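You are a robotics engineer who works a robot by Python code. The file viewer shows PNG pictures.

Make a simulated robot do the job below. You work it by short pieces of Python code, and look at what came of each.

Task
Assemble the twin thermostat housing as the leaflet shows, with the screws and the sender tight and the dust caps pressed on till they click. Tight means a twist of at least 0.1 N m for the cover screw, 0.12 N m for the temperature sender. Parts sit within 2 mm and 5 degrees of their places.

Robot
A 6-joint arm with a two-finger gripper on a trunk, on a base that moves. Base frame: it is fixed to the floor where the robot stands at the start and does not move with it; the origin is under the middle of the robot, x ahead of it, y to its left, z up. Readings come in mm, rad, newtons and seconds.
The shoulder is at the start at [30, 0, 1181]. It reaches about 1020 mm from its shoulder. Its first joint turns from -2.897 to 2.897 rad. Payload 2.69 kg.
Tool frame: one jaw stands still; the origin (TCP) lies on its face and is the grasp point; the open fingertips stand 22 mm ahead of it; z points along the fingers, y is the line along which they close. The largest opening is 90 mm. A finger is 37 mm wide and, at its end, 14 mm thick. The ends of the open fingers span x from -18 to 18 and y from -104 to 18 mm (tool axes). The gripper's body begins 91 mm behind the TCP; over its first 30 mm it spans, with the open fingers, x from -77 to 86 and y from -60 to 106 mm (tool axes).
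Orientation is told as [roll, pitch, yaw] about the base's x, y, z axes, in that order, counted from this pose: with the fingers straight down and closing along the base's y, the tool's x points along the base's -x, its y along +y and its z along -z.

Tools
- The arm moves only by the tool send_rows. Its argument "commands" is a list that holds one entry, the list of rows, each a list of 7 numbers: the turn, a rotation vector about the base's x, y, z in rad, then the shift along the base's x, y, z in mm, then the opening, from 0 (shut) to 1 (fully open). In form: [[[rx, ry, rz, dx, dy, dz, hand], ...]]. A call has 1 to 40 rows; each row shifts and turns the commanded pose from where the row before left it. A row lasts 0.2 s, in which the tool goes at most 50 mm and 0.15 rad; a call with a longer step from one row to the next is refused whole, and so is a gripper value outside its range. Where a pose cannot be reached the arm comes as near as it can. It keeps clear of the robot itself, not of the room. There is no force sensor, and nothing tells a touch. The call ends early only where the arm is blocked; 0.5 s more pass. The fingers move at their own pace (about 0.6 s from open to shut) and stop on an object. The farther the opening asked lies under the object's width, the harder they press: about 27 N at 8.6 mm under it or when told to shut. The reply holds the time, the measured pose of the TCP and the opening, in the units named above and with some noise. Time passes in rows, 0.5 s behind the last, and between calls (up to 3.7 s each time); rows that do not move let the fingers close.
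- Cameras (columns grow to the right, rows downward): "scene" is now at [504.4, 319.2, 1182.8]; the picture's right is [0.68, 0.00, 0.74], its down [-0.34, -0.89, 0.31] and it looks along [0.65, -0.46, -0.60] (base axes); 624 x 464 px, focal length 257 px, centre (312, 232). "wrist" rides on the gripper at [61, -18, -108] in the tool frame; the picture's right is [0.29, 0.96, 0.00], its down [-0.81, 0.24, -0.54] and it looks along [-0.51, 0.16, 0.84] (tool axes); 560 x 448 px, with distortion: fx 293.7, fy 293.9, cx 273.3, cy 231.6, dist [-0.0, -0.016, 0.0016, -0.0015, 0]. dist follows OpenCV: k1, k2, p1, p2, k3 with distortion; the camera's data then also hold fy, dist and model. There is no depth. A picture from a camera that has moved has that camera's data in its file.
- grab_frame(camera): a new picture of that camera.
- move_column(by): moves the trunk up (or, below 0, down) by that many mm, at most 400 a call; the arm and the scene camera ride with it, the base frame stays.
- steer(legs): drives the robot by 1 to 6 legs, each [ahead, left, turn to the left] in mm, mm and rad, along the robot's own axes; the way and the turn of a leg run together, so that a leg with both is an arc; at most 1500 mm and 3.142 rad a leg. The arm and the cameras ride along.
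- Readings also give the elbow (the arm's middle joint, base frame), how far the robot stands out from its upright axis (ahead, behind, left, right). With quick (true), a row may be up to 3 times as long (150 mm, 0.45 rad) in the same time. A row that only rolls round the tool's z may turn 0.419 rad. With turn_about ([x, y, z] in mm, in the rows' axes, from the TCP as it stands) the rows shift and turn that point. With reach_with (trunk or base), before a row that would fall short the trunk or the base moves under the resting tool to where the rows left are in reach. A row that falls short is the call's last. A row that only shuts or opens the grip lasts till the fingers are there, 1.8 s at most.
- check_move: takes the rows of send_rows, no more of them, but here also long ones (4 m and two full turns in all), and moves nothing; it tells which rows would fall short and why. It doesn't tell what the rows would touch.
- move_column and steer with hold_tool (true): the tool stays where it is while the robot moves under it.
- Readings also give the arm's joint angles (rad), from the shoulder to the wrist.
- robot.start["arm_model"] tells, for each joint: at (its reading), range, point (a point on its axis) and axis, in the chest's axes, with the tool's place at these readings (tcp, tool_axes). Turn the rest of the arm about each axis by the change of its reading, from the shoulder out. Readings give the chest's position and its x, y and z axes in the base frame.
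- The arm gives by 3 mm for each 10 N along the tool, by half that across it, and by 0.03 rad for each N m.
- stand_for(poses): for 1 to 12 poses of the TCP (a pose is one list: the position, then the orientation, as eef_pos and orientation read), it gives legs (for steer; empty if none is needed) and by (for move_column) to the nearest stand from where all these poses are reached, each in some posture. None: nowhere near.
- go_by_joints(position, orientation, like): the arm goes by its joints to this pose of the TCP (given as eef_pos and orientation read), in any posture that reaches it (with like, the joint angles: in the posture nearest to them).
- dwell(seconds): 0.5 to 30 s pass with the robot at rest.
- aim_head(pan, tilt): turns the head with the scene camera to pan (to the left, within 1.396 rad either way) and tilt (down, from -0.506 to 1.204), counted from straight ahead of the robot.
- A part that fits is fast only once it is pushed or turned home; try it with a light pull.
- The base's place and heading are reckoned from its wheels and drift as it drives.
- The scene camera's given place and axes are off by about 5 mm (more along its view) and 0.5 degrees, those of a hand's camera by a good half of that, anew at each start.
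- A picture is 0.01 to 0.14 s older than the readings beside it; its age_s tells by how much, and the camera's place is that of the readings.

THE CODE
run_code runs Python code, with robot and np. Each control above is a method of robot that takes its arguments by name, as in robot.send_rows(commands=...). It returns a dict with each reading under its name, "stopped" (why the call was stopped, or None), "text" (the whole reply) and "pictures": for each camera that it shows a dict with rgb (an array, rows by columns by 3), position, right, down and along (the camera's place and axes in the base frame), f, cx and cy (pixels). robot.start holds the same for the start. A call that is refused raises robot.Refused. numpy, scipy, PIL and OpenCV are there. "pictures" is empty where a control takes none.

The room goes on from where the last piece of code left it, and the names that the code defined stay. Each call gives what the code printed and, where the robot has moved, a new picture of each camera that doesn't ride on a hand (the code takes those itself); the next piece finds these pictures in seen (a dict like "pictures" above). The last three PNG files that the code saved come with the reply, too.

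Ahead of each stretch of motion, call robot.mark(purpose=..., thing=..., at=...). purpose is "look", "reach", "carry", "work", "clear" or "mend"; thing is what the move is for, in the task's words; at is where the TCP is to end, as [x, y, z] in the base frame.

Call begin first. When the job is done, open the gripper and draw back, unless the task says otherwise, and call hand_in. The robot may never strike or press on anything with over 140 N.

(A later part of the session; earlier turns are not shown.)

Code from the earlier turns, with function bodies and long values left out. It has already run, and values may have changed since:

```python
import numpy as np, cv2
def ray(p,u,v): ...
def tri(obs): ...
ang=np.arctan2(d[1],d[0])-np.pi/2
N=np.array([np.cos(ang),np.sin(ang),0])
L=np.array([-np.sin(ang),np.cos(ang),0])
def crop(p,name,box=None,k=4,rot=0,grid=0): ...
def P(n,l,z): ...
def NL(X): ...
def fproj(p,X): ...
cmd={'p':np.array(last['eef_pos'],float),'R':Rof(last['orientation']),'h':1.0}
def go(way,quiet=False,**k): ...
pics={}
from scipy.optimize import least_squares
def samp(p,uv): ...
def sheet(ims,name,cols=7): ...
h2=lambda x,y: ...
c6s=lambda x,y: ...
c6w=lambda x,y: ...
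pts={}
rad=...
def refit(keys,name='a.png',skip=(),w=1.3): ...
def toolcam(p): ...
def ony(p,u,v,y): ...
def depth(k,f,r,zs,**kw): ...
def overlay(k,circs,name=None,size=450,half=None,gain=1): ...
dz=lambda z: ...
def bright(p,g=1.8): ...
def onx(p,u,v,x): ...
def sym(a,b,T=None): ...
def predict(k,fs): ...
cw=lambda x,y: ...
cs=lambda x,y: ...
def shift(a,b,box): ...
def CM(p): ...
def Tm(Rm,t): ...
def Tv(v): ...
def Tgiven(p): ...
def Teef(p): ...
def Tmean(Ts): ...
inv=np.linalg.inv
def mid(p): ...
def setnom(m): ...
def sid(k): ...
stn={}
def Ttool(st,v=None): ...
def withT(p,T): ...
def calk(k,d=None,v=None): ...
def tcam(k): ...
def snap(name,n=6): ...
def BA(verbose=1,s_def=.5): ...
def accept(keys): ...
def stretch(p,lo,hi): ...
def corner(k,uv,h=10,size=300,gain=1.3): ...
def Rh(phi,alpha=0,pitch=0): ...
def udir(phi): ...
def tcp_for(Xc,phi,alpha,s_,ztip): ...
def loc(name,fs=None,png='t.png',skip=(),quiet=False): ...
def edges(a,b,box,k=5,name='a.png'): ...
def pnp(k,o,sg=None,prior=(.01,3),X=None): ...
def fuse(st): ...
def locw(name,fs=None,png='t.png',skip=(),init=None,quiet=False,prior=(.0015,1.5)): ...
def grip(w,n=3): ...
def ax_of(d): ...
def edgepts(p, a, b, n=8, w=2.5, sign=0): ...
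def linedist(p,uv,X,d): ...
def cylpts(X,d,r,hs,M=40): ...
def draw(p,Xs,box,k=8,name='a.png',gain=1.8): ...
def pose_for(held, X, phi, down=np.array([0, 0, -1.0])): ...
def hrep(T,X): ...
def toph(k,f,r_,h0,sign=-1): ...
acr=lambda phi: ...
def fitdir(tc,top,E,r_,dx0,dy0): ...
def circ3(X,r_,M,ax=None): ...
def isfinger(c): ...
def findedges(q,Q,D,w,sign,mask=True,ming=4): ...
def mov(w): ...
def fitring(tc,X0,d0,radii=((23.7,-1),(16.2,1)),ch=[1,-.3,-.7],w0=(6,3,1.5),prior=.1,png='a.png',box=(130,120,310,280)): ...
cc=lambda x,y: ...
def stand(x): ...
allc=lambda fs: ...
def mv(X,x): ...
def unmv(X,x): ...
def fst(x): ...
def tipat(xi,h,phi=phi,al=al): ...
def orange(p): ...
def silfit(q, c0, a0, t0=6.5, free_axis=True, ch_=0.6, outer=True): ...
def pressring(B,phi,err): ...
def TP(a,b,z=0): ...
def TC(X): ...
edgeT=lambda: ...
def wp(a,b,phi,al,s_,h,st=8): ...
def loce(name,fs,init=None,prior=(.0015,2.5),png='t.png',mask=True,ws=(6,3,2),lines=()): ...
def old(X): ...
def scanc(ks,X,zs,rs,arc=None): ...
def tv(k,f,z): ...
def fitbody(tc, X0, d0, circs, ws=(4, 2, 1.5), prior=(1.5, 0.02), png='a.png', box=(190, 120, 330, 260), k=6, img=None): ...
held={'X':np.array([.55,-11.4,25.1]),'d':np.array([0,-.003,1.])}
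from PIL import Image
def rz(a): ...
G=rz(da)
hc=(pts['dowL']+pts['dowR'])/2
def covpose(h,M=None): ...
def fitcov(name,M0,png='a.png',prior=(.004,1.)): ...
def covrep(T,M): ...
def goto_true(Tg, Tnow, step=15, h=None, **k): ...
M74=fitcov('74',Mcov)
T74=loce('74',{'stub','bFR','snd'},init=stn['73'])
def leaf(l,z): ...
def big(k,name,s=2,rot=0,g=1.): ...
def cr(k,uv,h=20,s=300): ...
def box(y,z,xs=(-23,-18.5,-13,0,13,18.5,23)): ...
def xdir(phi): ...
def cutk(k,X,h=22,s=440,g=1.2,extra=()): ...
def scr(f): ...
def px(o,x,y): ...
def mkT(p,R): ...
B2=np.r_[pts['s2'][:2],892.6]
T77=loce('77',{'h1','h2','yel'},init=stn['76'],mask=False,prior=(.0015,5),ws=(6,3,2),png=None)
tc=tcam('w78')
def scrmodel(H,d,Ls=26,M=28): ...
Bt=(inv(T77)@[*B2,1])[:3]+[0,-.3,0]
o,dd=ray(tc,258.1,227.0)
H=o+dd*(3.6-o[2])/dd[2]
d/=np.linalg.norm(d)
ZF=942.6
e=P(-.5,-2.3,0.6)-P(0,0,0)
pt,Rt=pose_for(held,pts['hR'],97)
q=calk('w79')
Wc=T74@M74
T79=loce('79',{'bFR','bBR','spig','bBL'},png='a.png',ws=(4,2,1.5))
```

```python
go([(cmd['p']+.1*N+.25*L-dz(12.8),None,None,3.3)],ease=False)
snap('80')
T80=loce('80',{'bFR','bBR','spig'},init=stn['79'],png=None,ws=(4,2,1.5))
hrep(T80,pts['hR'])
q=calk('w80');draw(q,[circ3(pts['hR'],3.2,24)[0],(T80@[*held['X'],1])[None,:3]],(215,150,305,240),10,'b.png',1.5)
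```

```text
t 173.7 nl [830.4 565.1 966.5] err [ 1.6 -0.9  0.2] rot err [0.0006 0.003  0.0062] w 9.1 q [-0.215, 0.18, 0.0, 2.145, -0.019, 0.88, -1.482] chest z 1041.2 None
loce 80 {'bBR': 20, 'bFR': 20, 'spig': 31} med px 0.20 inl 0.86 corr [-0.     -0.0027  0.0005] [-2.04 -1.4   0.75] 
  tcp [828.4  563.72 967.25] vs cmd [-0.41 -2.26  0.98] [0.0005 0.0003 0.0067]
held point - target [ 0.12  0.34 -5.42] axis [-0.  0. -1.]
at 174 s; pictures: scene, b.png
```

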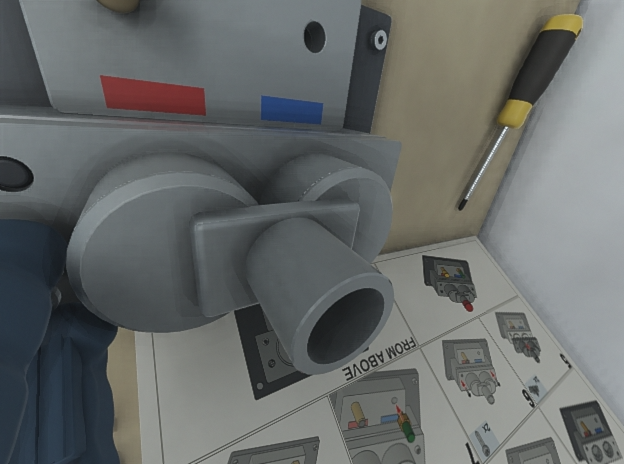

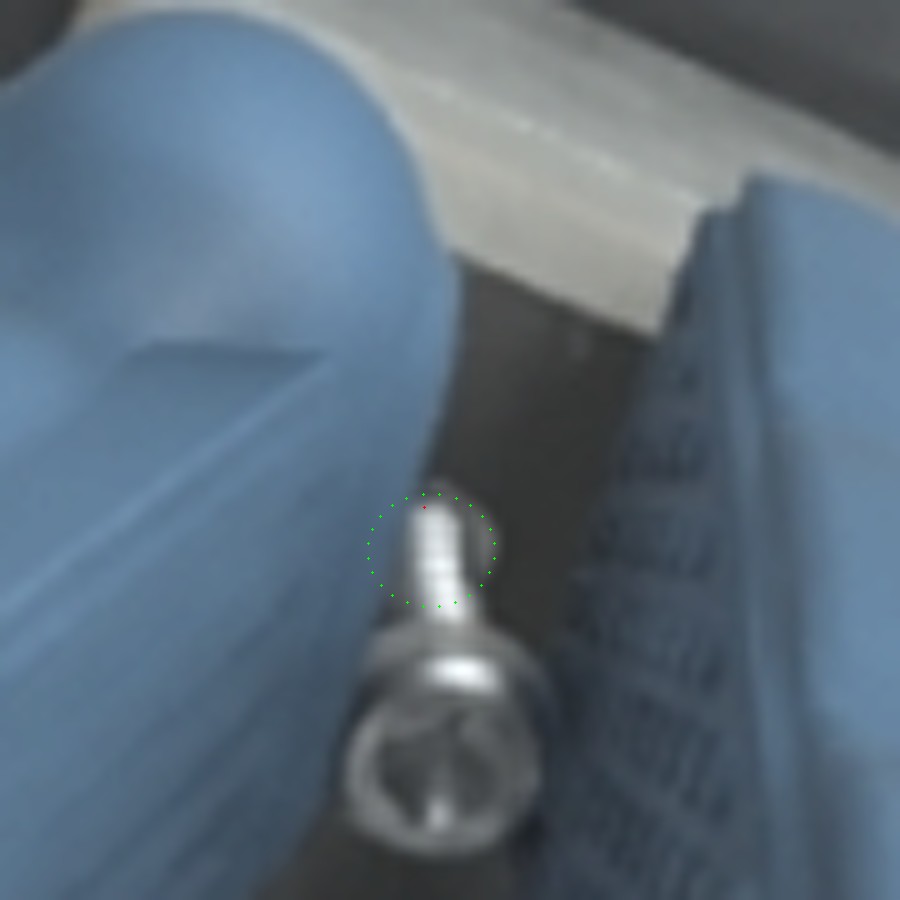

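```python
robot.mark(purpose='clear',thing='cover screw',at=[float(x) for x in cmd['p']+dz(25)])
go([(cmd['p']-dz(.9)-.4*L,None,None)],quiet=True)
grip(17,1)
snap('81')
T81=loce('81',{'bFR','bBR','spig'},init=stn['80'],png=None,ws=(4,2,1.5))
q=calk('w81');draw(q,[circ3(pts['hR'],3.2,24)[0]]+[circ3(pts['hR']+dz(h),4.4,24)[0] for h in (10,15)],(215,150,305,240),10,'b.png',1.5)
```

```text
t 175.0 nl [829.4 564.2 965.4] err [ 0.6 -1.3  0. ] rot err [-0.0028  0.0016  0.0072] w 17.2 q [-0.213, 0.18, 0.0, 2.149, -0.021, 0.874, -1.482] chest z 1041.2 None
loce 81 {'bBR': 20, 'bFR': 20, 'spig': 26} med px 0.16 inl 0.95 corr [ 0.     -0.0011 -0.0006] [-1.77 -1.07  0.6 ] 
  tcp [827.59 563.18 966.  ] vs cmd [-1.22 -2.41  0.63] [-0.0028  0.0005  0.0066]
at 175 s; pictures: scene, b.png
```

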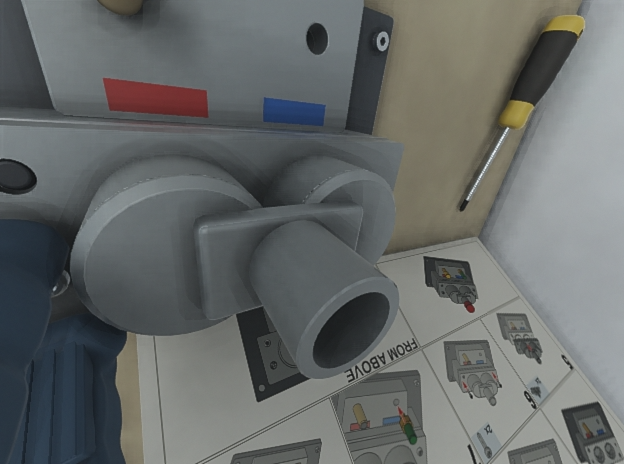

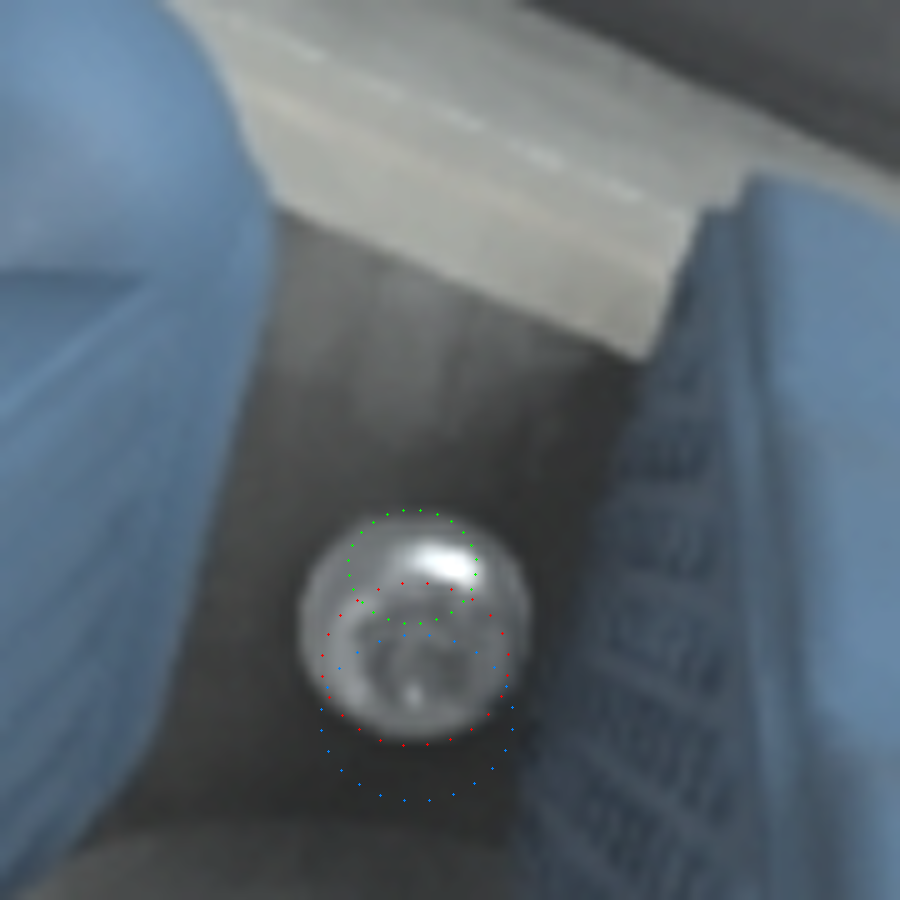

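```python
ALP=10;PH=95
B1=np.r_[pts['s1'][:2],892.6]
Tg=mkT(tcp_for(B1-7.5*xdir(PH),PH,ALP,6.6,893.7),Rh(PH,ALP))
e=P(1.7,-1.9,-1.0)-P(0,0,0)
pc=Tg[:3,3]-e;print(NL(pc))
p0=cmd['p'].copy()
go([(p0+dz(20)-2*L,None,None,14)],quiet=True) if False else None
robot.mark(purpose='reach',thing='cover screw',at=[float(x) for x in pc])
go([(p0+dz(18)-1.5*L,None,None,12),(P(850,500,985),Rh(96,6),None,35),(pc+dz(38),Tg[:3,:3],18/90,38),(pc+dz(8),None,None,14)])
snap('82')
T82=loce('82',{'h1','h2','yel','red'},init=stn['76'],mask=False,prior=(.0015,5),ws=(6,3,2),png='a.png')
print('to goal',NL(Tg[:3,3]-T82[:3,3]).round(2),'B in tool',(inv(T82)@[*B1,1])[:3].round(2))
H1=B1+P(6.9,.5,17.3)-P(0,0,0)
draw(calk('w82'),[circ3(H1,4.4,24)[0],circ3(B1,3.3,24)[0]],(205,130,305,230),9,'b.png',1.4)
```

```text
[889.23315403 359.14703187 916.36577057]
t 178.6 nl [889.8 357.2 925. ] err [ 0.6 -1.9  0.6] rot err [ 0.0053 -0.0038  0.0017] w 17.2 q [0.243, 0.436, 0.0, 1.901, -0.063, 0.965, -1.871] chest z 1040.5 None
loce 82 {'h1': 21, 'h2': 21, 'red': 25, 'yel': 23} med px 0.25 inl 0.86 corr [-0.0003 -0.0007  0.0015] [ 0.82  0.14 -0.3 ] 
  tcp [890.62 357.38 924.7 ] vs cmd [ 1.39 -1.76  0.34] [ 0.0049 -0.0045  0.0032]
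to goal [ 0.31 -0.14 -9.34] B in tool [ 7.86 -8.47 31.07]
at 179 s; pictures: scene, a.png, b.png
```

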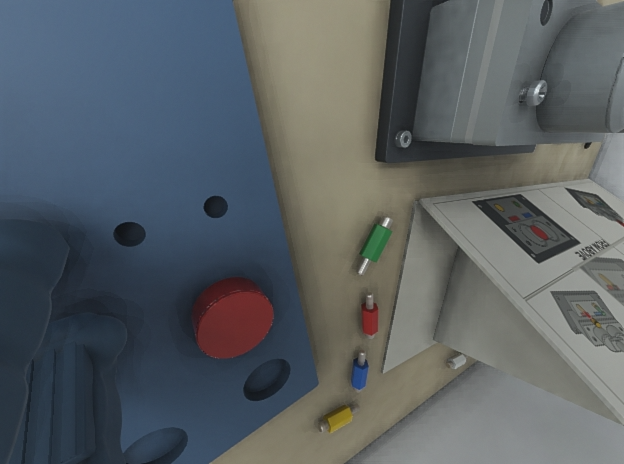

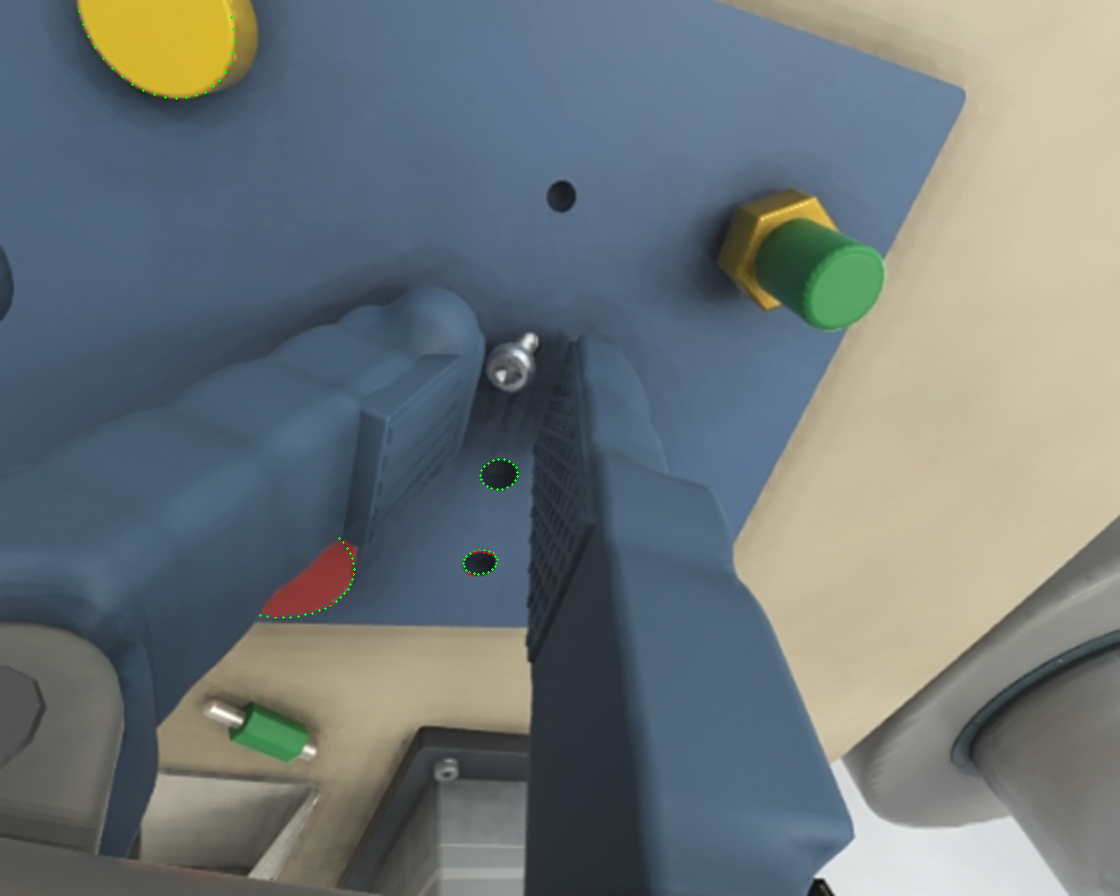

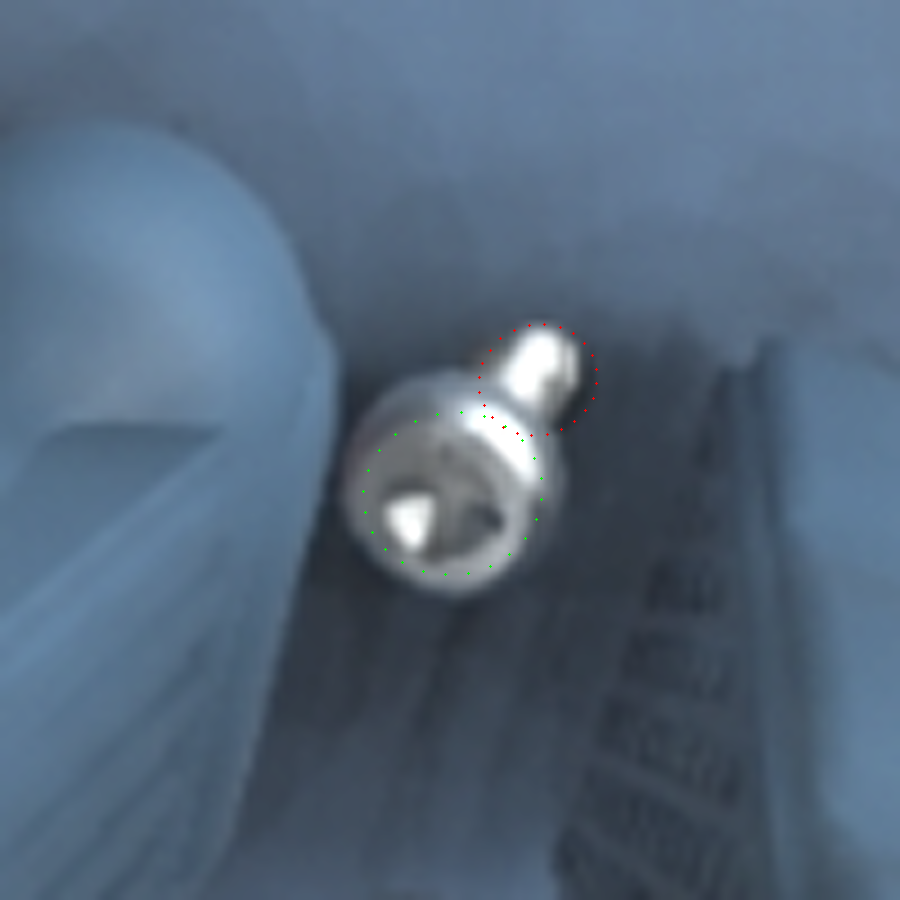

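```python
d=Tg[:3,3]-T82[:3,3]+0.4*udir(PH)+dz(.4)
go([(cmd['p']+d,None,None,4.5)],ease=False)
grip(4,2)
snap('83')
T83=loce('83',{'h1','h2','yel','red'},init=stn['82'],mask=False,prior=(.0015,5),ws=(6,3,2),png=None)
print('to goal',NL(Tg[:3,3]-T83[:3,3]).round(2),'B in tool',(inv(T83)@[*B1,1])[:3].round(2))
draw(calk('w83'),[circ3(B1,3.3,24)[0]],(215,135,315,235),9,'b.png',1.6)
```

```text
t 179.3 nl [891.1 358.8 915.8] err [ 1.1 -0.2  0.4] rot err [ 0.0053 -0.0038  0.0017] w 17.2 q [0.243, 0.45, 0.0, 1.904, -0.065, 0.948, -1.869] chest z 1040.4 None
t 180.0 nl [891.  358.3 915.6] err [ 1.1 -0.8  0.2] rot err [ 0.0055 -0.0029  0.0017] w 9.6 q [0.243, 0.452, 0.0, 1.902, -0.065, 0.949, -1.871] chest z 1040.5 None
loce 83 {'h1': 21, 'h2': 21, 'red': 24, 'yel': 24} med px 0.21 inl 0.80 corr [-0.0007 -0.0002  0.0016] [ 0.44 -1.51 -0.11] 
  tcp [891.48 356.78 915.49] vs cmd [ 1.53 -2.27  0.06] [ 0.0048 -0.003   0.0033]
to goal [-0.54  0.47 -0.13] B in tool [ 7.11 -6.15 22.13]
at 180 s; pictures: scene, b.png
```

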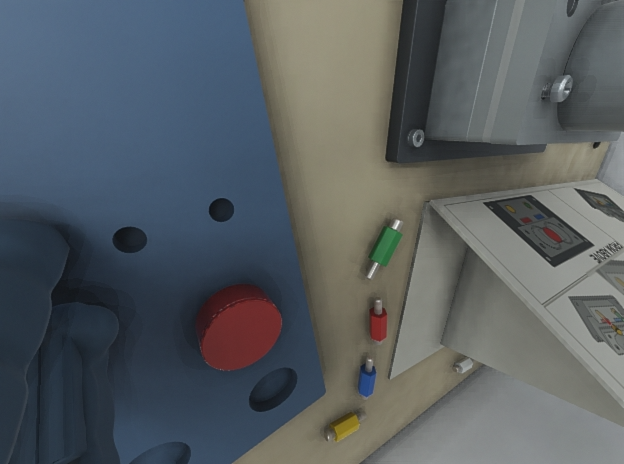

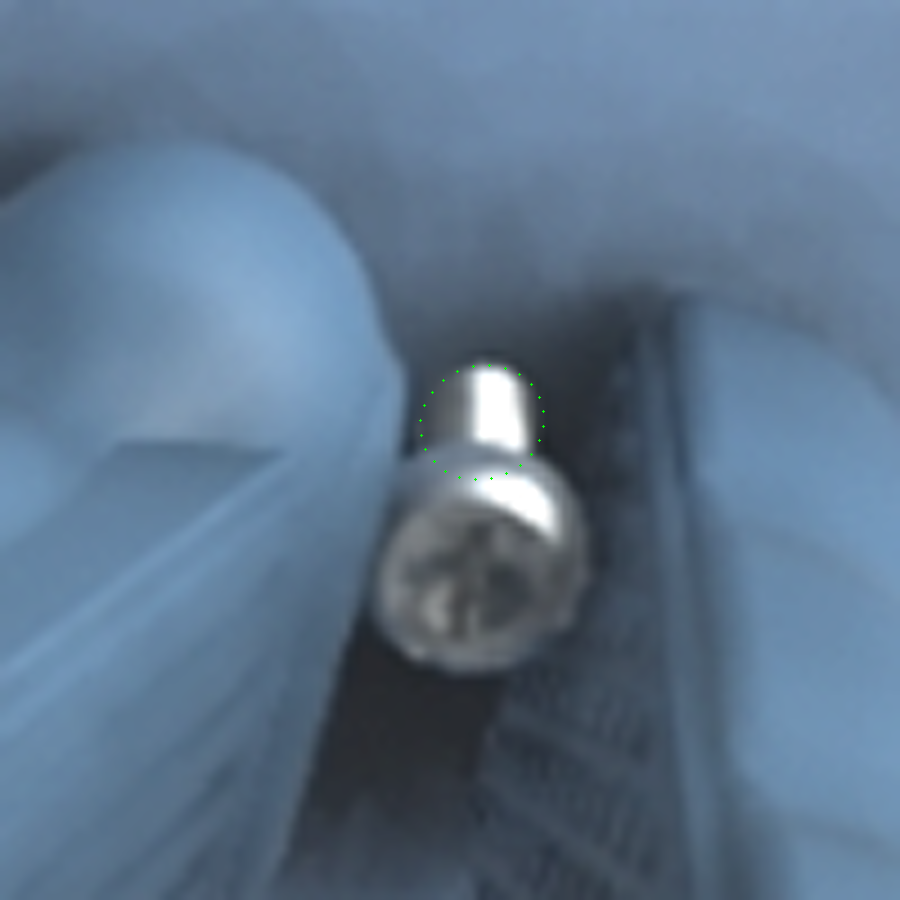

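```python
robot.mark(purpose='carry',thing='cover screw',at=[float(x) for x in P(806,723,967)])
p0=cmd['p'].copy();zt=cmd['R'][:,2]
go([(p0-10*zt,None,None,5),(p0-10*zt+dz(60)+10*L-8*N,Rh(100,4),None,25)])
snap('84',8)
tc=tcam('w84')
Bt=(inv(T83)@[*B1,1])[:3]
o,dd=ray(tc,215+470/9-.5,135+583/9-.5);H=o+dd*(4.-o[2])/dd[2];d=(Bt-H)/np.linalg.norm(Bt-H);print(H.round(2),d.round(3))
draw(tc,scrmodel(H,d,26),(240,160,295,220),16,'a.png',1.6)
```

```text
t 181.6 nl [886.6 368.4 985. ] err [ 3.  -0.8 -0.3] rot err [0.0002 0.0012 0.0045] w 9.6 q [0.236, 0.284, 0.0, 1.936, -0.035, 0.986, -1.976] chest z 1040.4 None
[ 6.72 -6.37  4.  ] [0.022 0.012 1.   ]
at 182 s; pictures: scene, a.png
```

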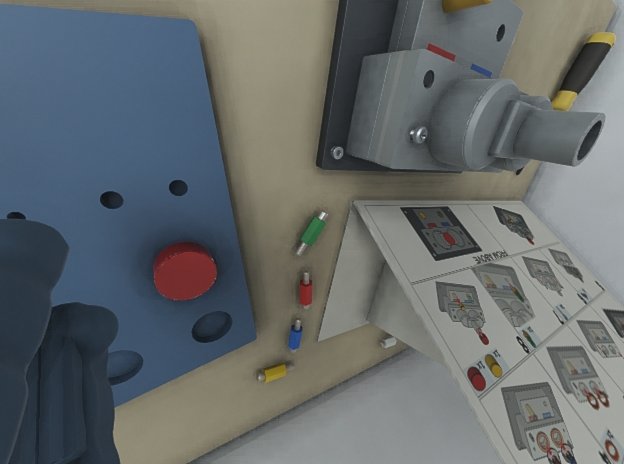

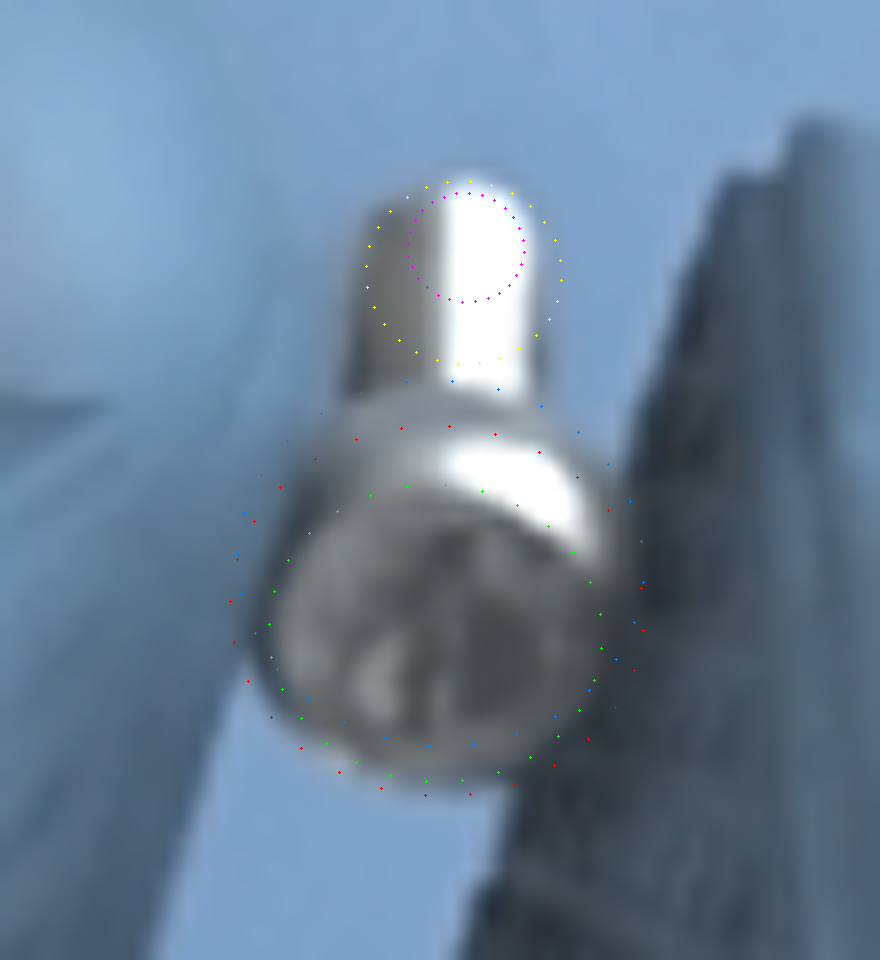

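```python
d=np.array([.02,-.01,1]);d/=np.linalg.norm(d)
held.update(X=np.array([7.3,-6.6,30.]),d=d)
pts['hL'][:2]=(pts['hL'][:2]+pts['scrL'][:2])/2
e=P(-.6,-2.3,0.8)-P(0,0,0)
pt,Rt=pose_for(held,pts['hL'],112)
print(NL(pt))
go([(P(850,500,1050),Rh(105,2),None,38),(P(815,620,1066),Rt,None,42),(P(807,705,1062),None,None,36),(pt-e+dz(55)+10*L,None,None,25),(pt-e+dz(7),None,None,15)])
snap('85')
pts['cdL']=np.r_[pts['dowL'][:2],ZF];rad['cdL']=(5,1)
T85=loce('85',{'bFL','bBL','spig','cdL','hL','snd'},init=stn['74'],png='a.png')
hrep(T85,pts['hL'])
q=calk('w85');draw(q,[circ3(pts['hL'],3.2,24)[0],(T85@[*held['X'],1])[None,:3]],(225,135,315,225),10,'b.png',1.3)
```

```text
[805.65025566 721.87853056 972.80444983]
t 186.6 nl [806.7 721.4 978.7] err [ 0.5 -2.8 -0.3] rot err [-0.0029 -0.0012  0.0041] w 9.6 q [-0.567, 0.211, 0.0, 2.059, 0.024, 0.876, -1.415] chest z 1040.8 None
loce 85 {'cdL': 20, 'hL': 6, 'snd': 24, 'spig': 24} med px 0.15 inl 0.85 corr [ 0.0008 -0.0016 -0.001 ] [-1.96 -0.47  0.29] 
  tcp [804.75 720.92 978.99] vs cmd [-1.5  -3.26 -0.01] [-0.0021 -0.0028  0.0031]
held point - target [-0.79 -0.97  6.22] axis [ 0.003 -0.001 -1.   ]
at 187 s; pictures: scene, a.png, b.png
```

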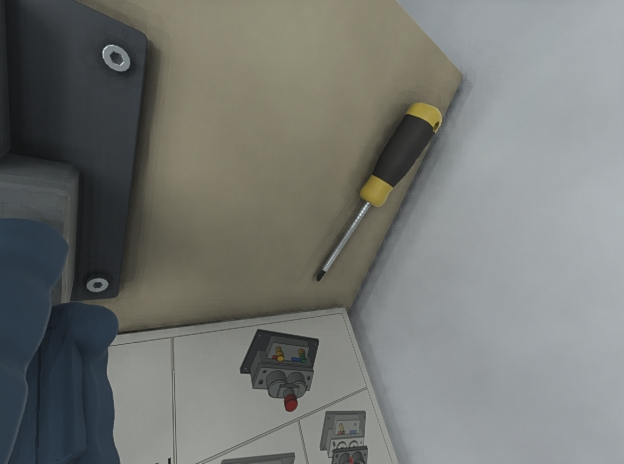

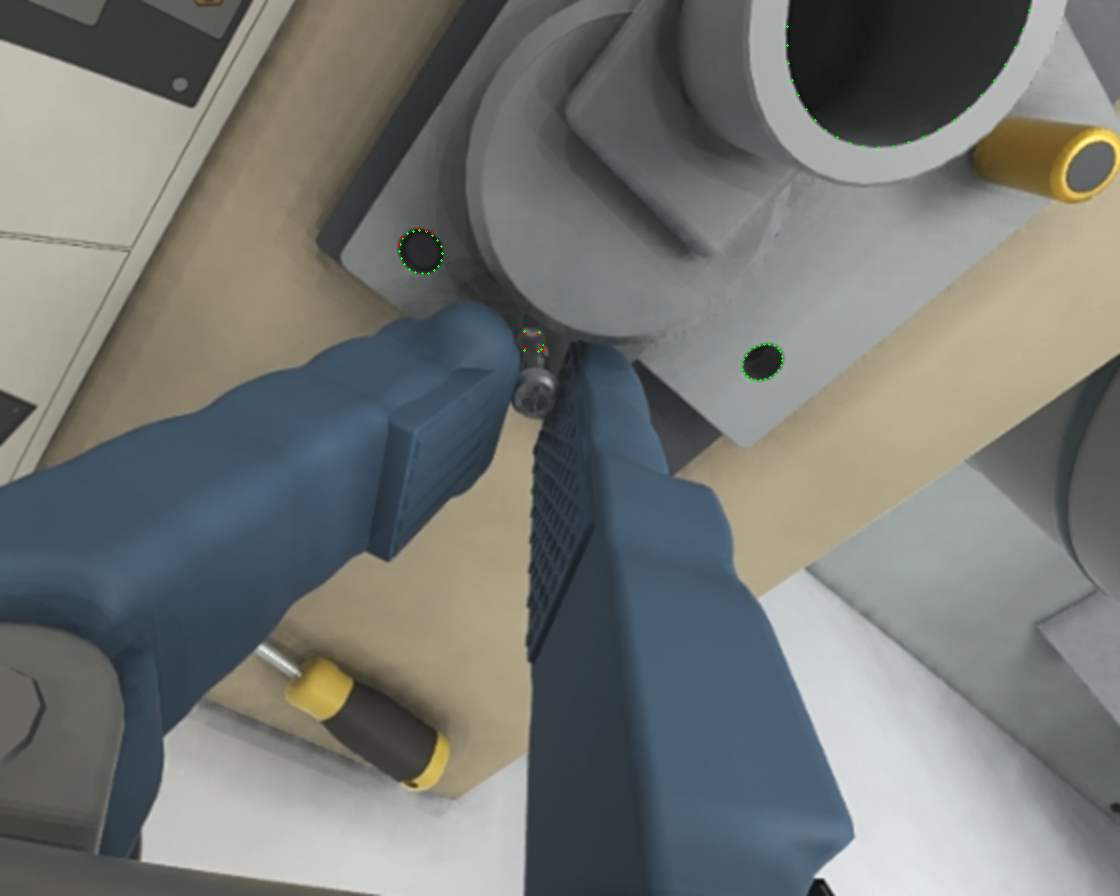

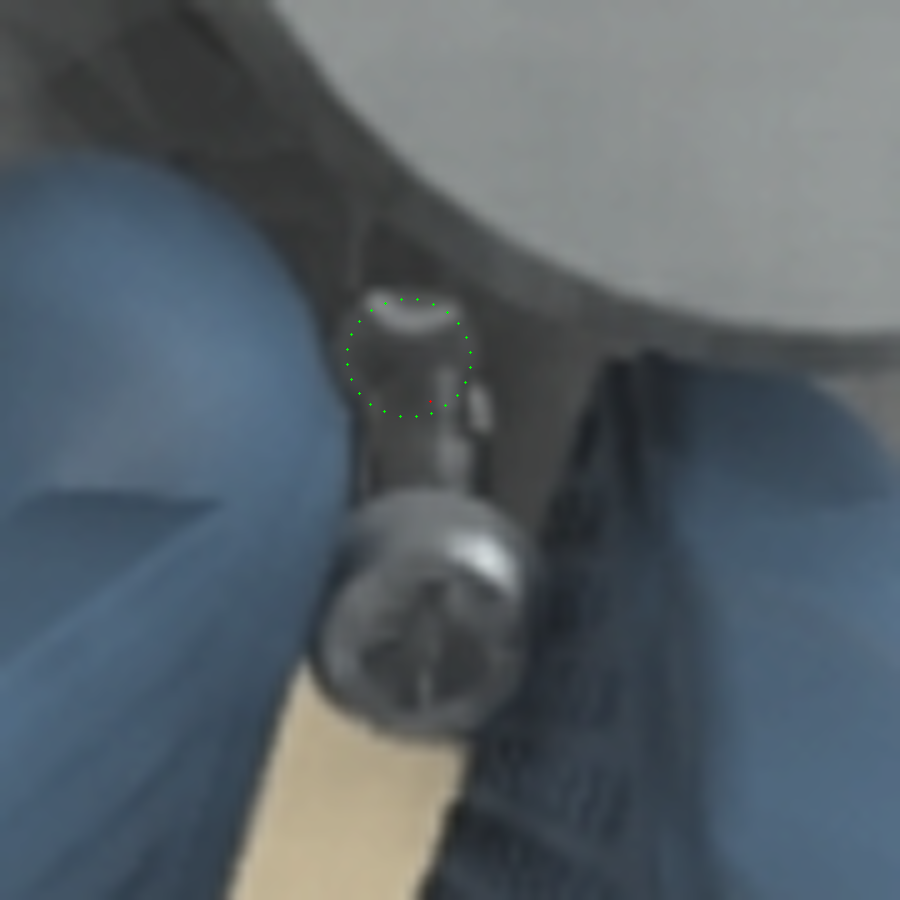

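```python
fsL={'spig','cdL','snd','stub'}
T85=loce('85',fsL,png=None,ws=(3,2,1.5));b=hrep(T85,pts['hL'])
go([(cmd['p']-b+dz(1.6),None,None,2.5)],ease=False)
snap('86')
T86=loce('86',fsL,init=stn['85'],png=None,ws=(4,2,1.5));b=hrep(T86,pts['hL'])
q=calk('w86');draw(q,[circ3(pts['hL'],3.2,24)[0],(T86@[*held['X'],1])[None,:3]],(225,135,315,225),10,'b.png',1.6)
```

```text
loce 85 {'cdL': 20, 'snd': 24, 'spig': 24, 'stub': 17} med px 0.16 inl 0.93 corr [ 0.0004 -0.0012 -0.001 ] [-1.9  -0.46  0.41] 
  tcp [804.82 720.93 979.11] vs cmd [-1.43 -3.25  0.11] [-0.0025 -0.0024  0.0031]
held point - target [-0.73 -0.97  6.34] axis [ 0.003 -0.002 -1.   ]
t 187.2 nl [807.1 722.2 974.7] err [ 0.1 -2.9  0.4] rot err [-0.001  -0.0001  0.0041] w 9.6 q [-0.571, 0.22, 0.0, 2.063, 0.024, 0.866, -1.414] chest z 1040.8 None
loce 86 {'cdL': 20, 'snd': 24, 'spig': 23, 'stub': 11} med px 0.15 inl 0.97 corr [-0.0011 -0.0017 -0.0007] [-2.19 -0.03 -0.12] 
  tcp [804.87 722.21 974.58] vs cmd [-2.11 -2.94  0.31] [-0.0021 -0.0017  0.0034]
held point - target [-0.7   0.32  1.8 ] axis [ 0.002 -0.001 -1.   ]
at 187 s; pictures: scene, b.png
```

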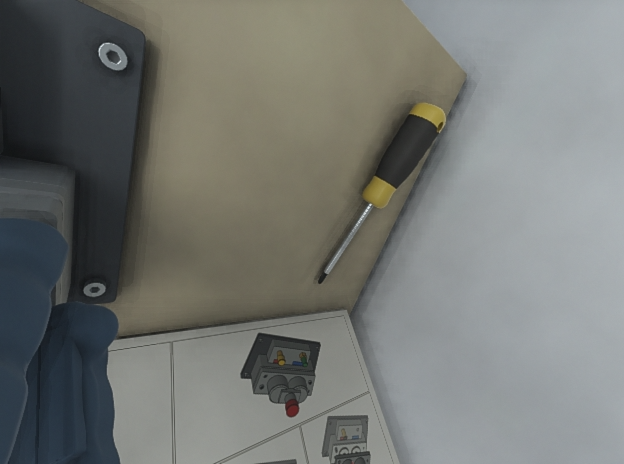

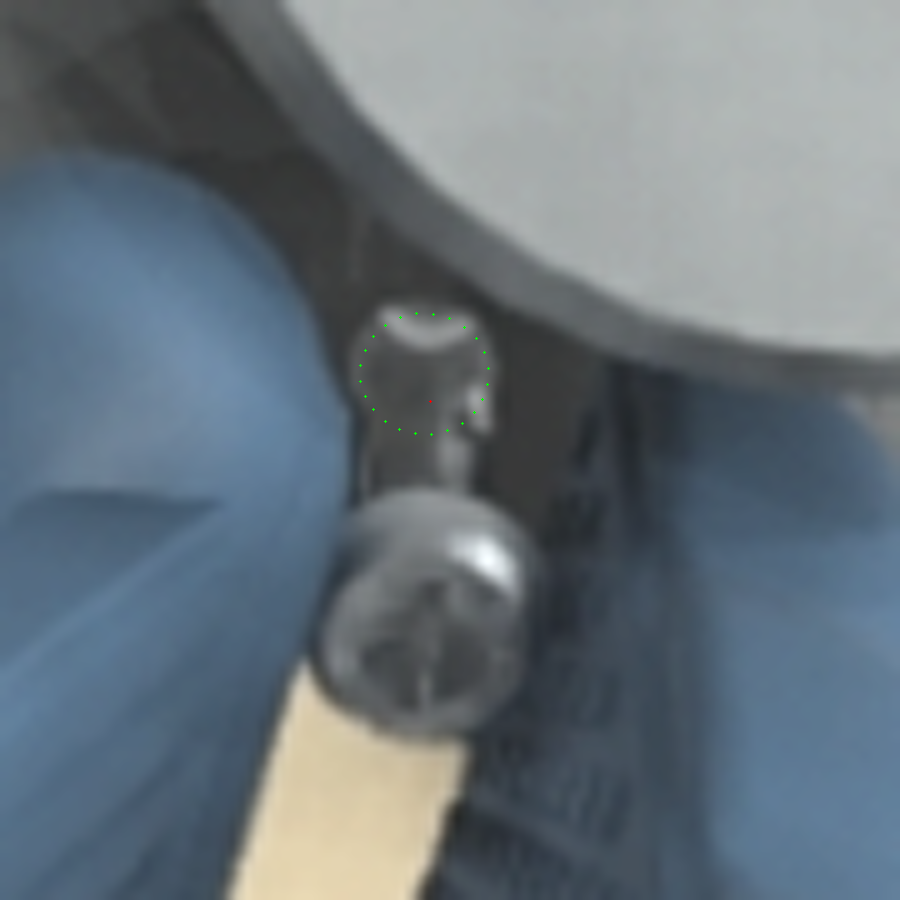

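```python
go([(cmd['p']+.7*N-.3*L-dz(1.2),None,None),(cmd['p']+.7*N-.3*L-dz(8.4),None,None,2.5)],ease=False)
snap('87')
T87=loce('87',fsL,init=stn['86'],png=None,ws=(4,2,1.5));b=hrep(T87,pts['hL'])
q=calk('w87');draw(q,[circ3(pts['hL'],3.2,24)[0],(T87@[*held['X'],1])[None,:3]],(225,135,315,225),10,'b.png',1.6)
```

```text
t 188.5 nl [807.3 723.1 965.6] err [-0.4 -1.8 -0.3] rot err [-0.0009 -0.0021  0.0041] w 9.6 q [-0.569, 0.234, 0.0, 2.072, 0.024, 0.841, -1.415] chest z 1040.8 None
loce 87 {'cdL': 20, 'snd': 24, 'spig': 18} med px 0.12 inl 0.92 corr [-0.0005 -0.0016 -0.0007] [-1.93 -0.76  0.07] 
  tcp [805.39 722.31 965.67] vs cmd [-2.29 -2.54 -0.2 ] [-0.0014 -0.0036  0.0033]
held point - target [-0.13  0.45 -7.1 ] axis [ 0.004 -0.    -1.   ]
at 189 s; pictures: scene, b.png
```

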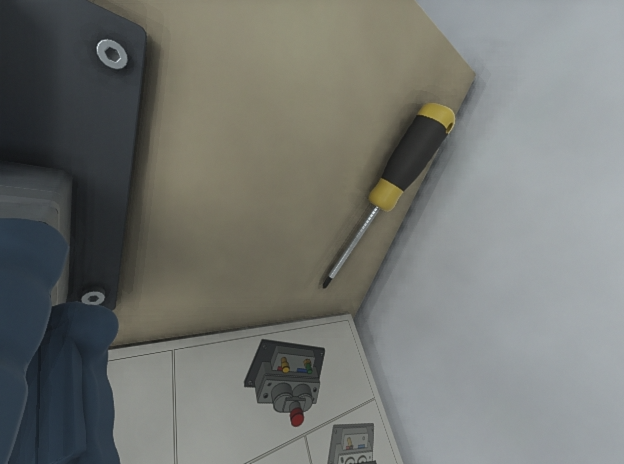

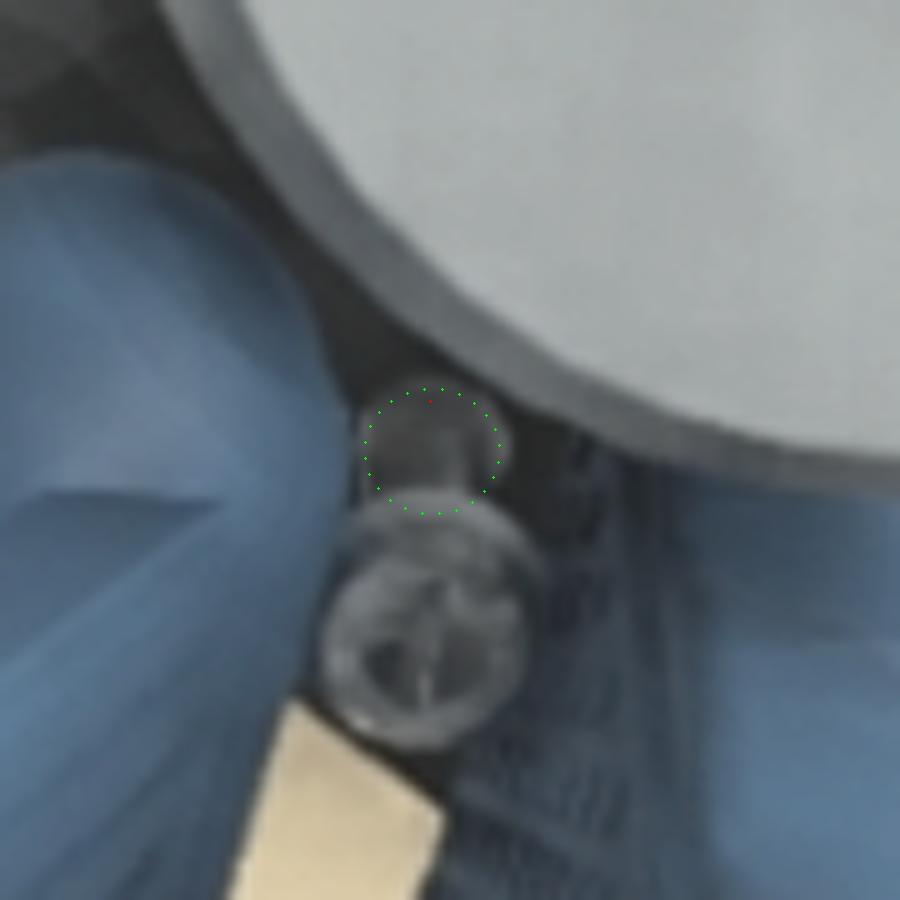

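```python
robot.mark(purpose='clear',thing='cover screw',at=[float(x) for x in cmd['p']+dz(25)])
grip(17,1)
snap('88',8)
T88=loce('88',fsL,init=stn['87'],png=None,ws=(4,2,1.5))
q=calk('w88');draw(q,[circ3(pts['hL'],3.2,24)[0]]+[circ3(pts['hL']+dz(h),4.4,24)[0] for h in (10,15)],(225,135,315,225),10,'a.png',1.5)
crop(pics['w88'],'b.png',(100,300,260,430),6,grid=10)
crop(pics['s88'],'c.png',(300,60,490,310),4,grid=10)
```

```text
t 189.3 nl [806.8 721.8 965.3] err [-0.9 -3.  -0.6] rot err [-0.0011  0.0019  0.0042] w 16.9 q [-0.569, 0.234, 0.0, 2.07, 0.024, 0.845, -1.414] chest z 1040.8 None
loce 88 {'cdL': 18, 'snd': 24, 'spig': 19} med px 0.20 inl 0.89 corr [-0.0007 -0.0032 -0.0012] [-1.95 -0.06  0.61] 
  tcp [804.83 721.77 965.91] vs cmd [-2.85 -3.08  0.04] [-0.0018 -0.0013  0.0029]
at 189 s; pictures: scene, a.png, b.png, c.png
```

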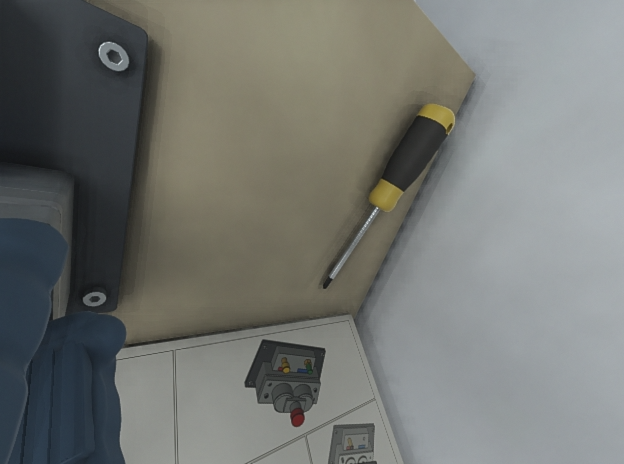

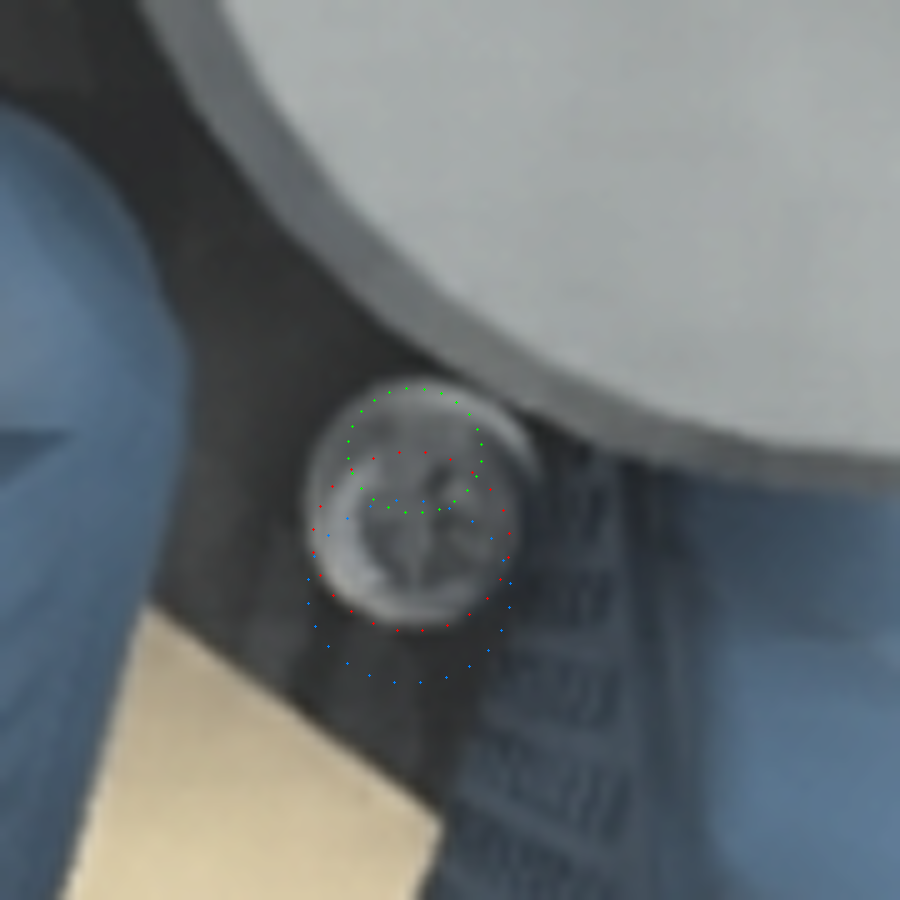

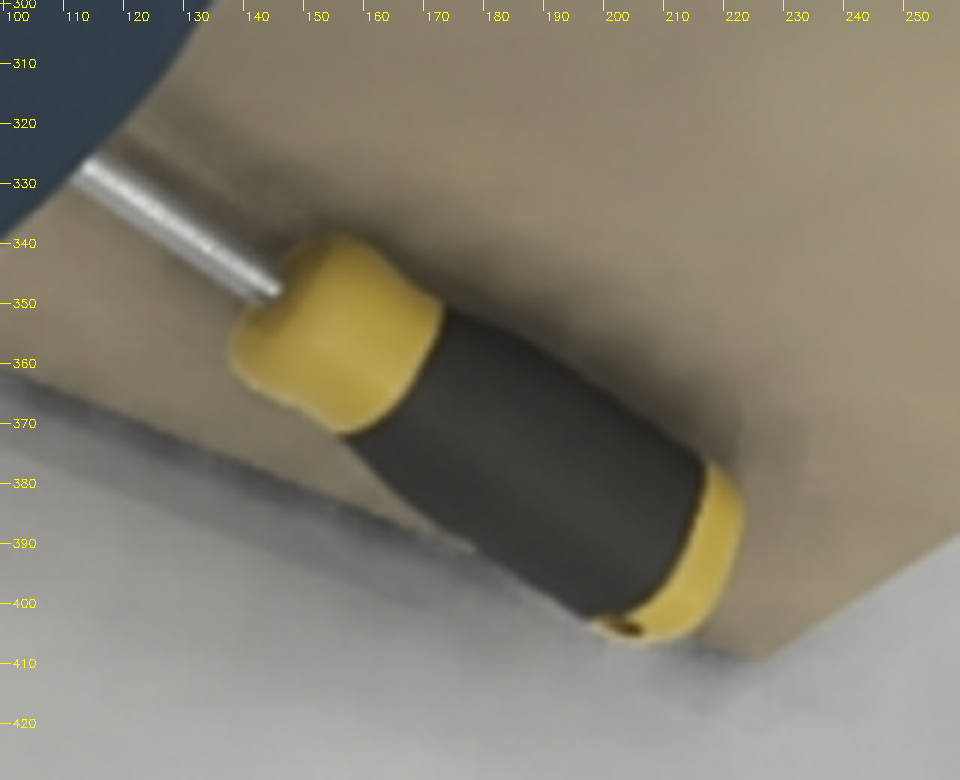

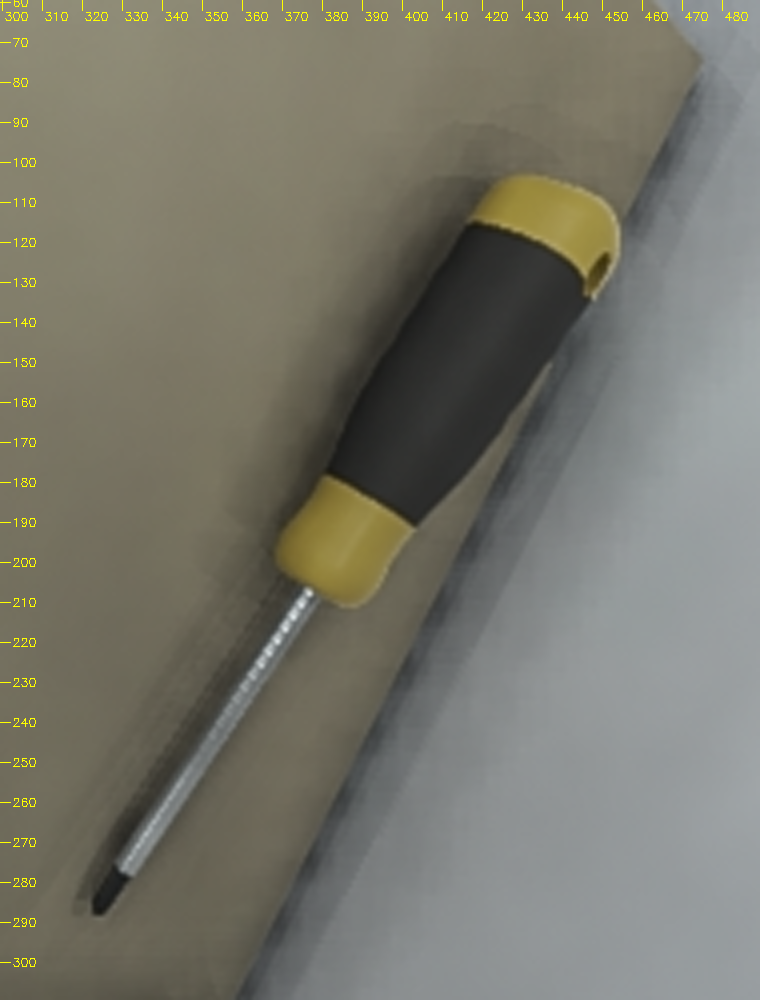

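```python
ob=[('w79',213,818),('w71',333,644),('w26',987,440),('w5',838,656),('w65',287,806),('w74',312,698)]
tipX,rs=tri([(calk(k),u/2-.25,v/2-.25) for k,u,v in ob]);print(NL(tipX).round(1),rs)
# shaft silhouettes / centre line
sh={'w79':[(240,823),(360,864)],'w71':[(356,651),(468,692)],'w26':[(1012,413),(1118,288)],'w5':[(858,641),(982,552)],'w65':[(312,814),(447,853)],'w88':[(2*114.5,2*327.5),(2*144,2*348.5)]}
def res(x):
    A=x[:3];d=np.array([np.cos(x[3])*np.cos(x[4]),np.sin(x[3])*np.cos(x[4]),np.sin(x[4])]);r=[]
    for k,l in sh.items():
        q=calk(k)
        for u,v in l:
            o,dd=ray(q,u/2-.25,v/2-.25);n_=np.cross(dd,d);r.append((A-o)@n_/np.linalg.norm(n_))
    return np.r_[r,(A-tipX)*1.5]
so=least_squares(res,np.r_[tipX,ang+np.radians(165),0]);x=so.x
SDt=x[:3];SDd=np.array([np.cos(x[3])*np.cos(x[4]),np.sin(x[3])*np.cos(x[4]),np.sin(x[4])])
print(NL(SDt).round(1),NL(SDd).round(3),so.fun.round(1))
def unroll(q,A,d,s0=-10,s1=230,rr=28,k=5):
    ss=np.arange(s0,s1,1/k);rs_=np.arange(-rr,rr,1/k)
    v=A+d*150-q['position'];e=np.cross(d,v);e/=np.linalg.norm(e)
    S,R_=np.meshgrid(ss,rs_);X=A+S.reshape(-1,1)*d+R_.reshape(-1,1)*e
    uv=fproj(q,X).astype(np.float32);im=cv2.remap(np.clip(q['rgb']*1.3,0,255).astype(np.uint8),uv[:,0].reshape(S.shape),uv[:,1].reshape(S.shape),cv2.INTER_CUBIC)
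    for s_ in range(0,s1,10):
        for r_ in range(-25,26,5): cv2.circle(im,(int((s_-s0)*k),int((r_+rr)*k)),1,(0,255,255),-1)
        cv2.putText(im,str(s_),(int((s_-s0)*k)-8,10),0,.35,(255,0,0),1)
    return im
Image.fromarray(np.vstack([unroll(calk(k),SDt,SDd) for k in ('w88','s88','w5','s79')])).save('a.png')
```

```text
[882.7 929.3 888.4] [array([ 0.2, -0.5]), array([-0.5, -0.6]), array([1.3, 0.5]), array([-0.3, -0. ]), array([ 0.9, -0.1]), array([-0.1,  0.5])]
[882.6 929.1 888. ] [-0.967  0.253  0.034] [ 0.9 -0.4  0.1  1.   0.5  2.  -0.4 -1.  -0.9  0.1 -0.2 -1.  -0.2 -0.2 -0.5]
at 189 s; pictures: a.png
```

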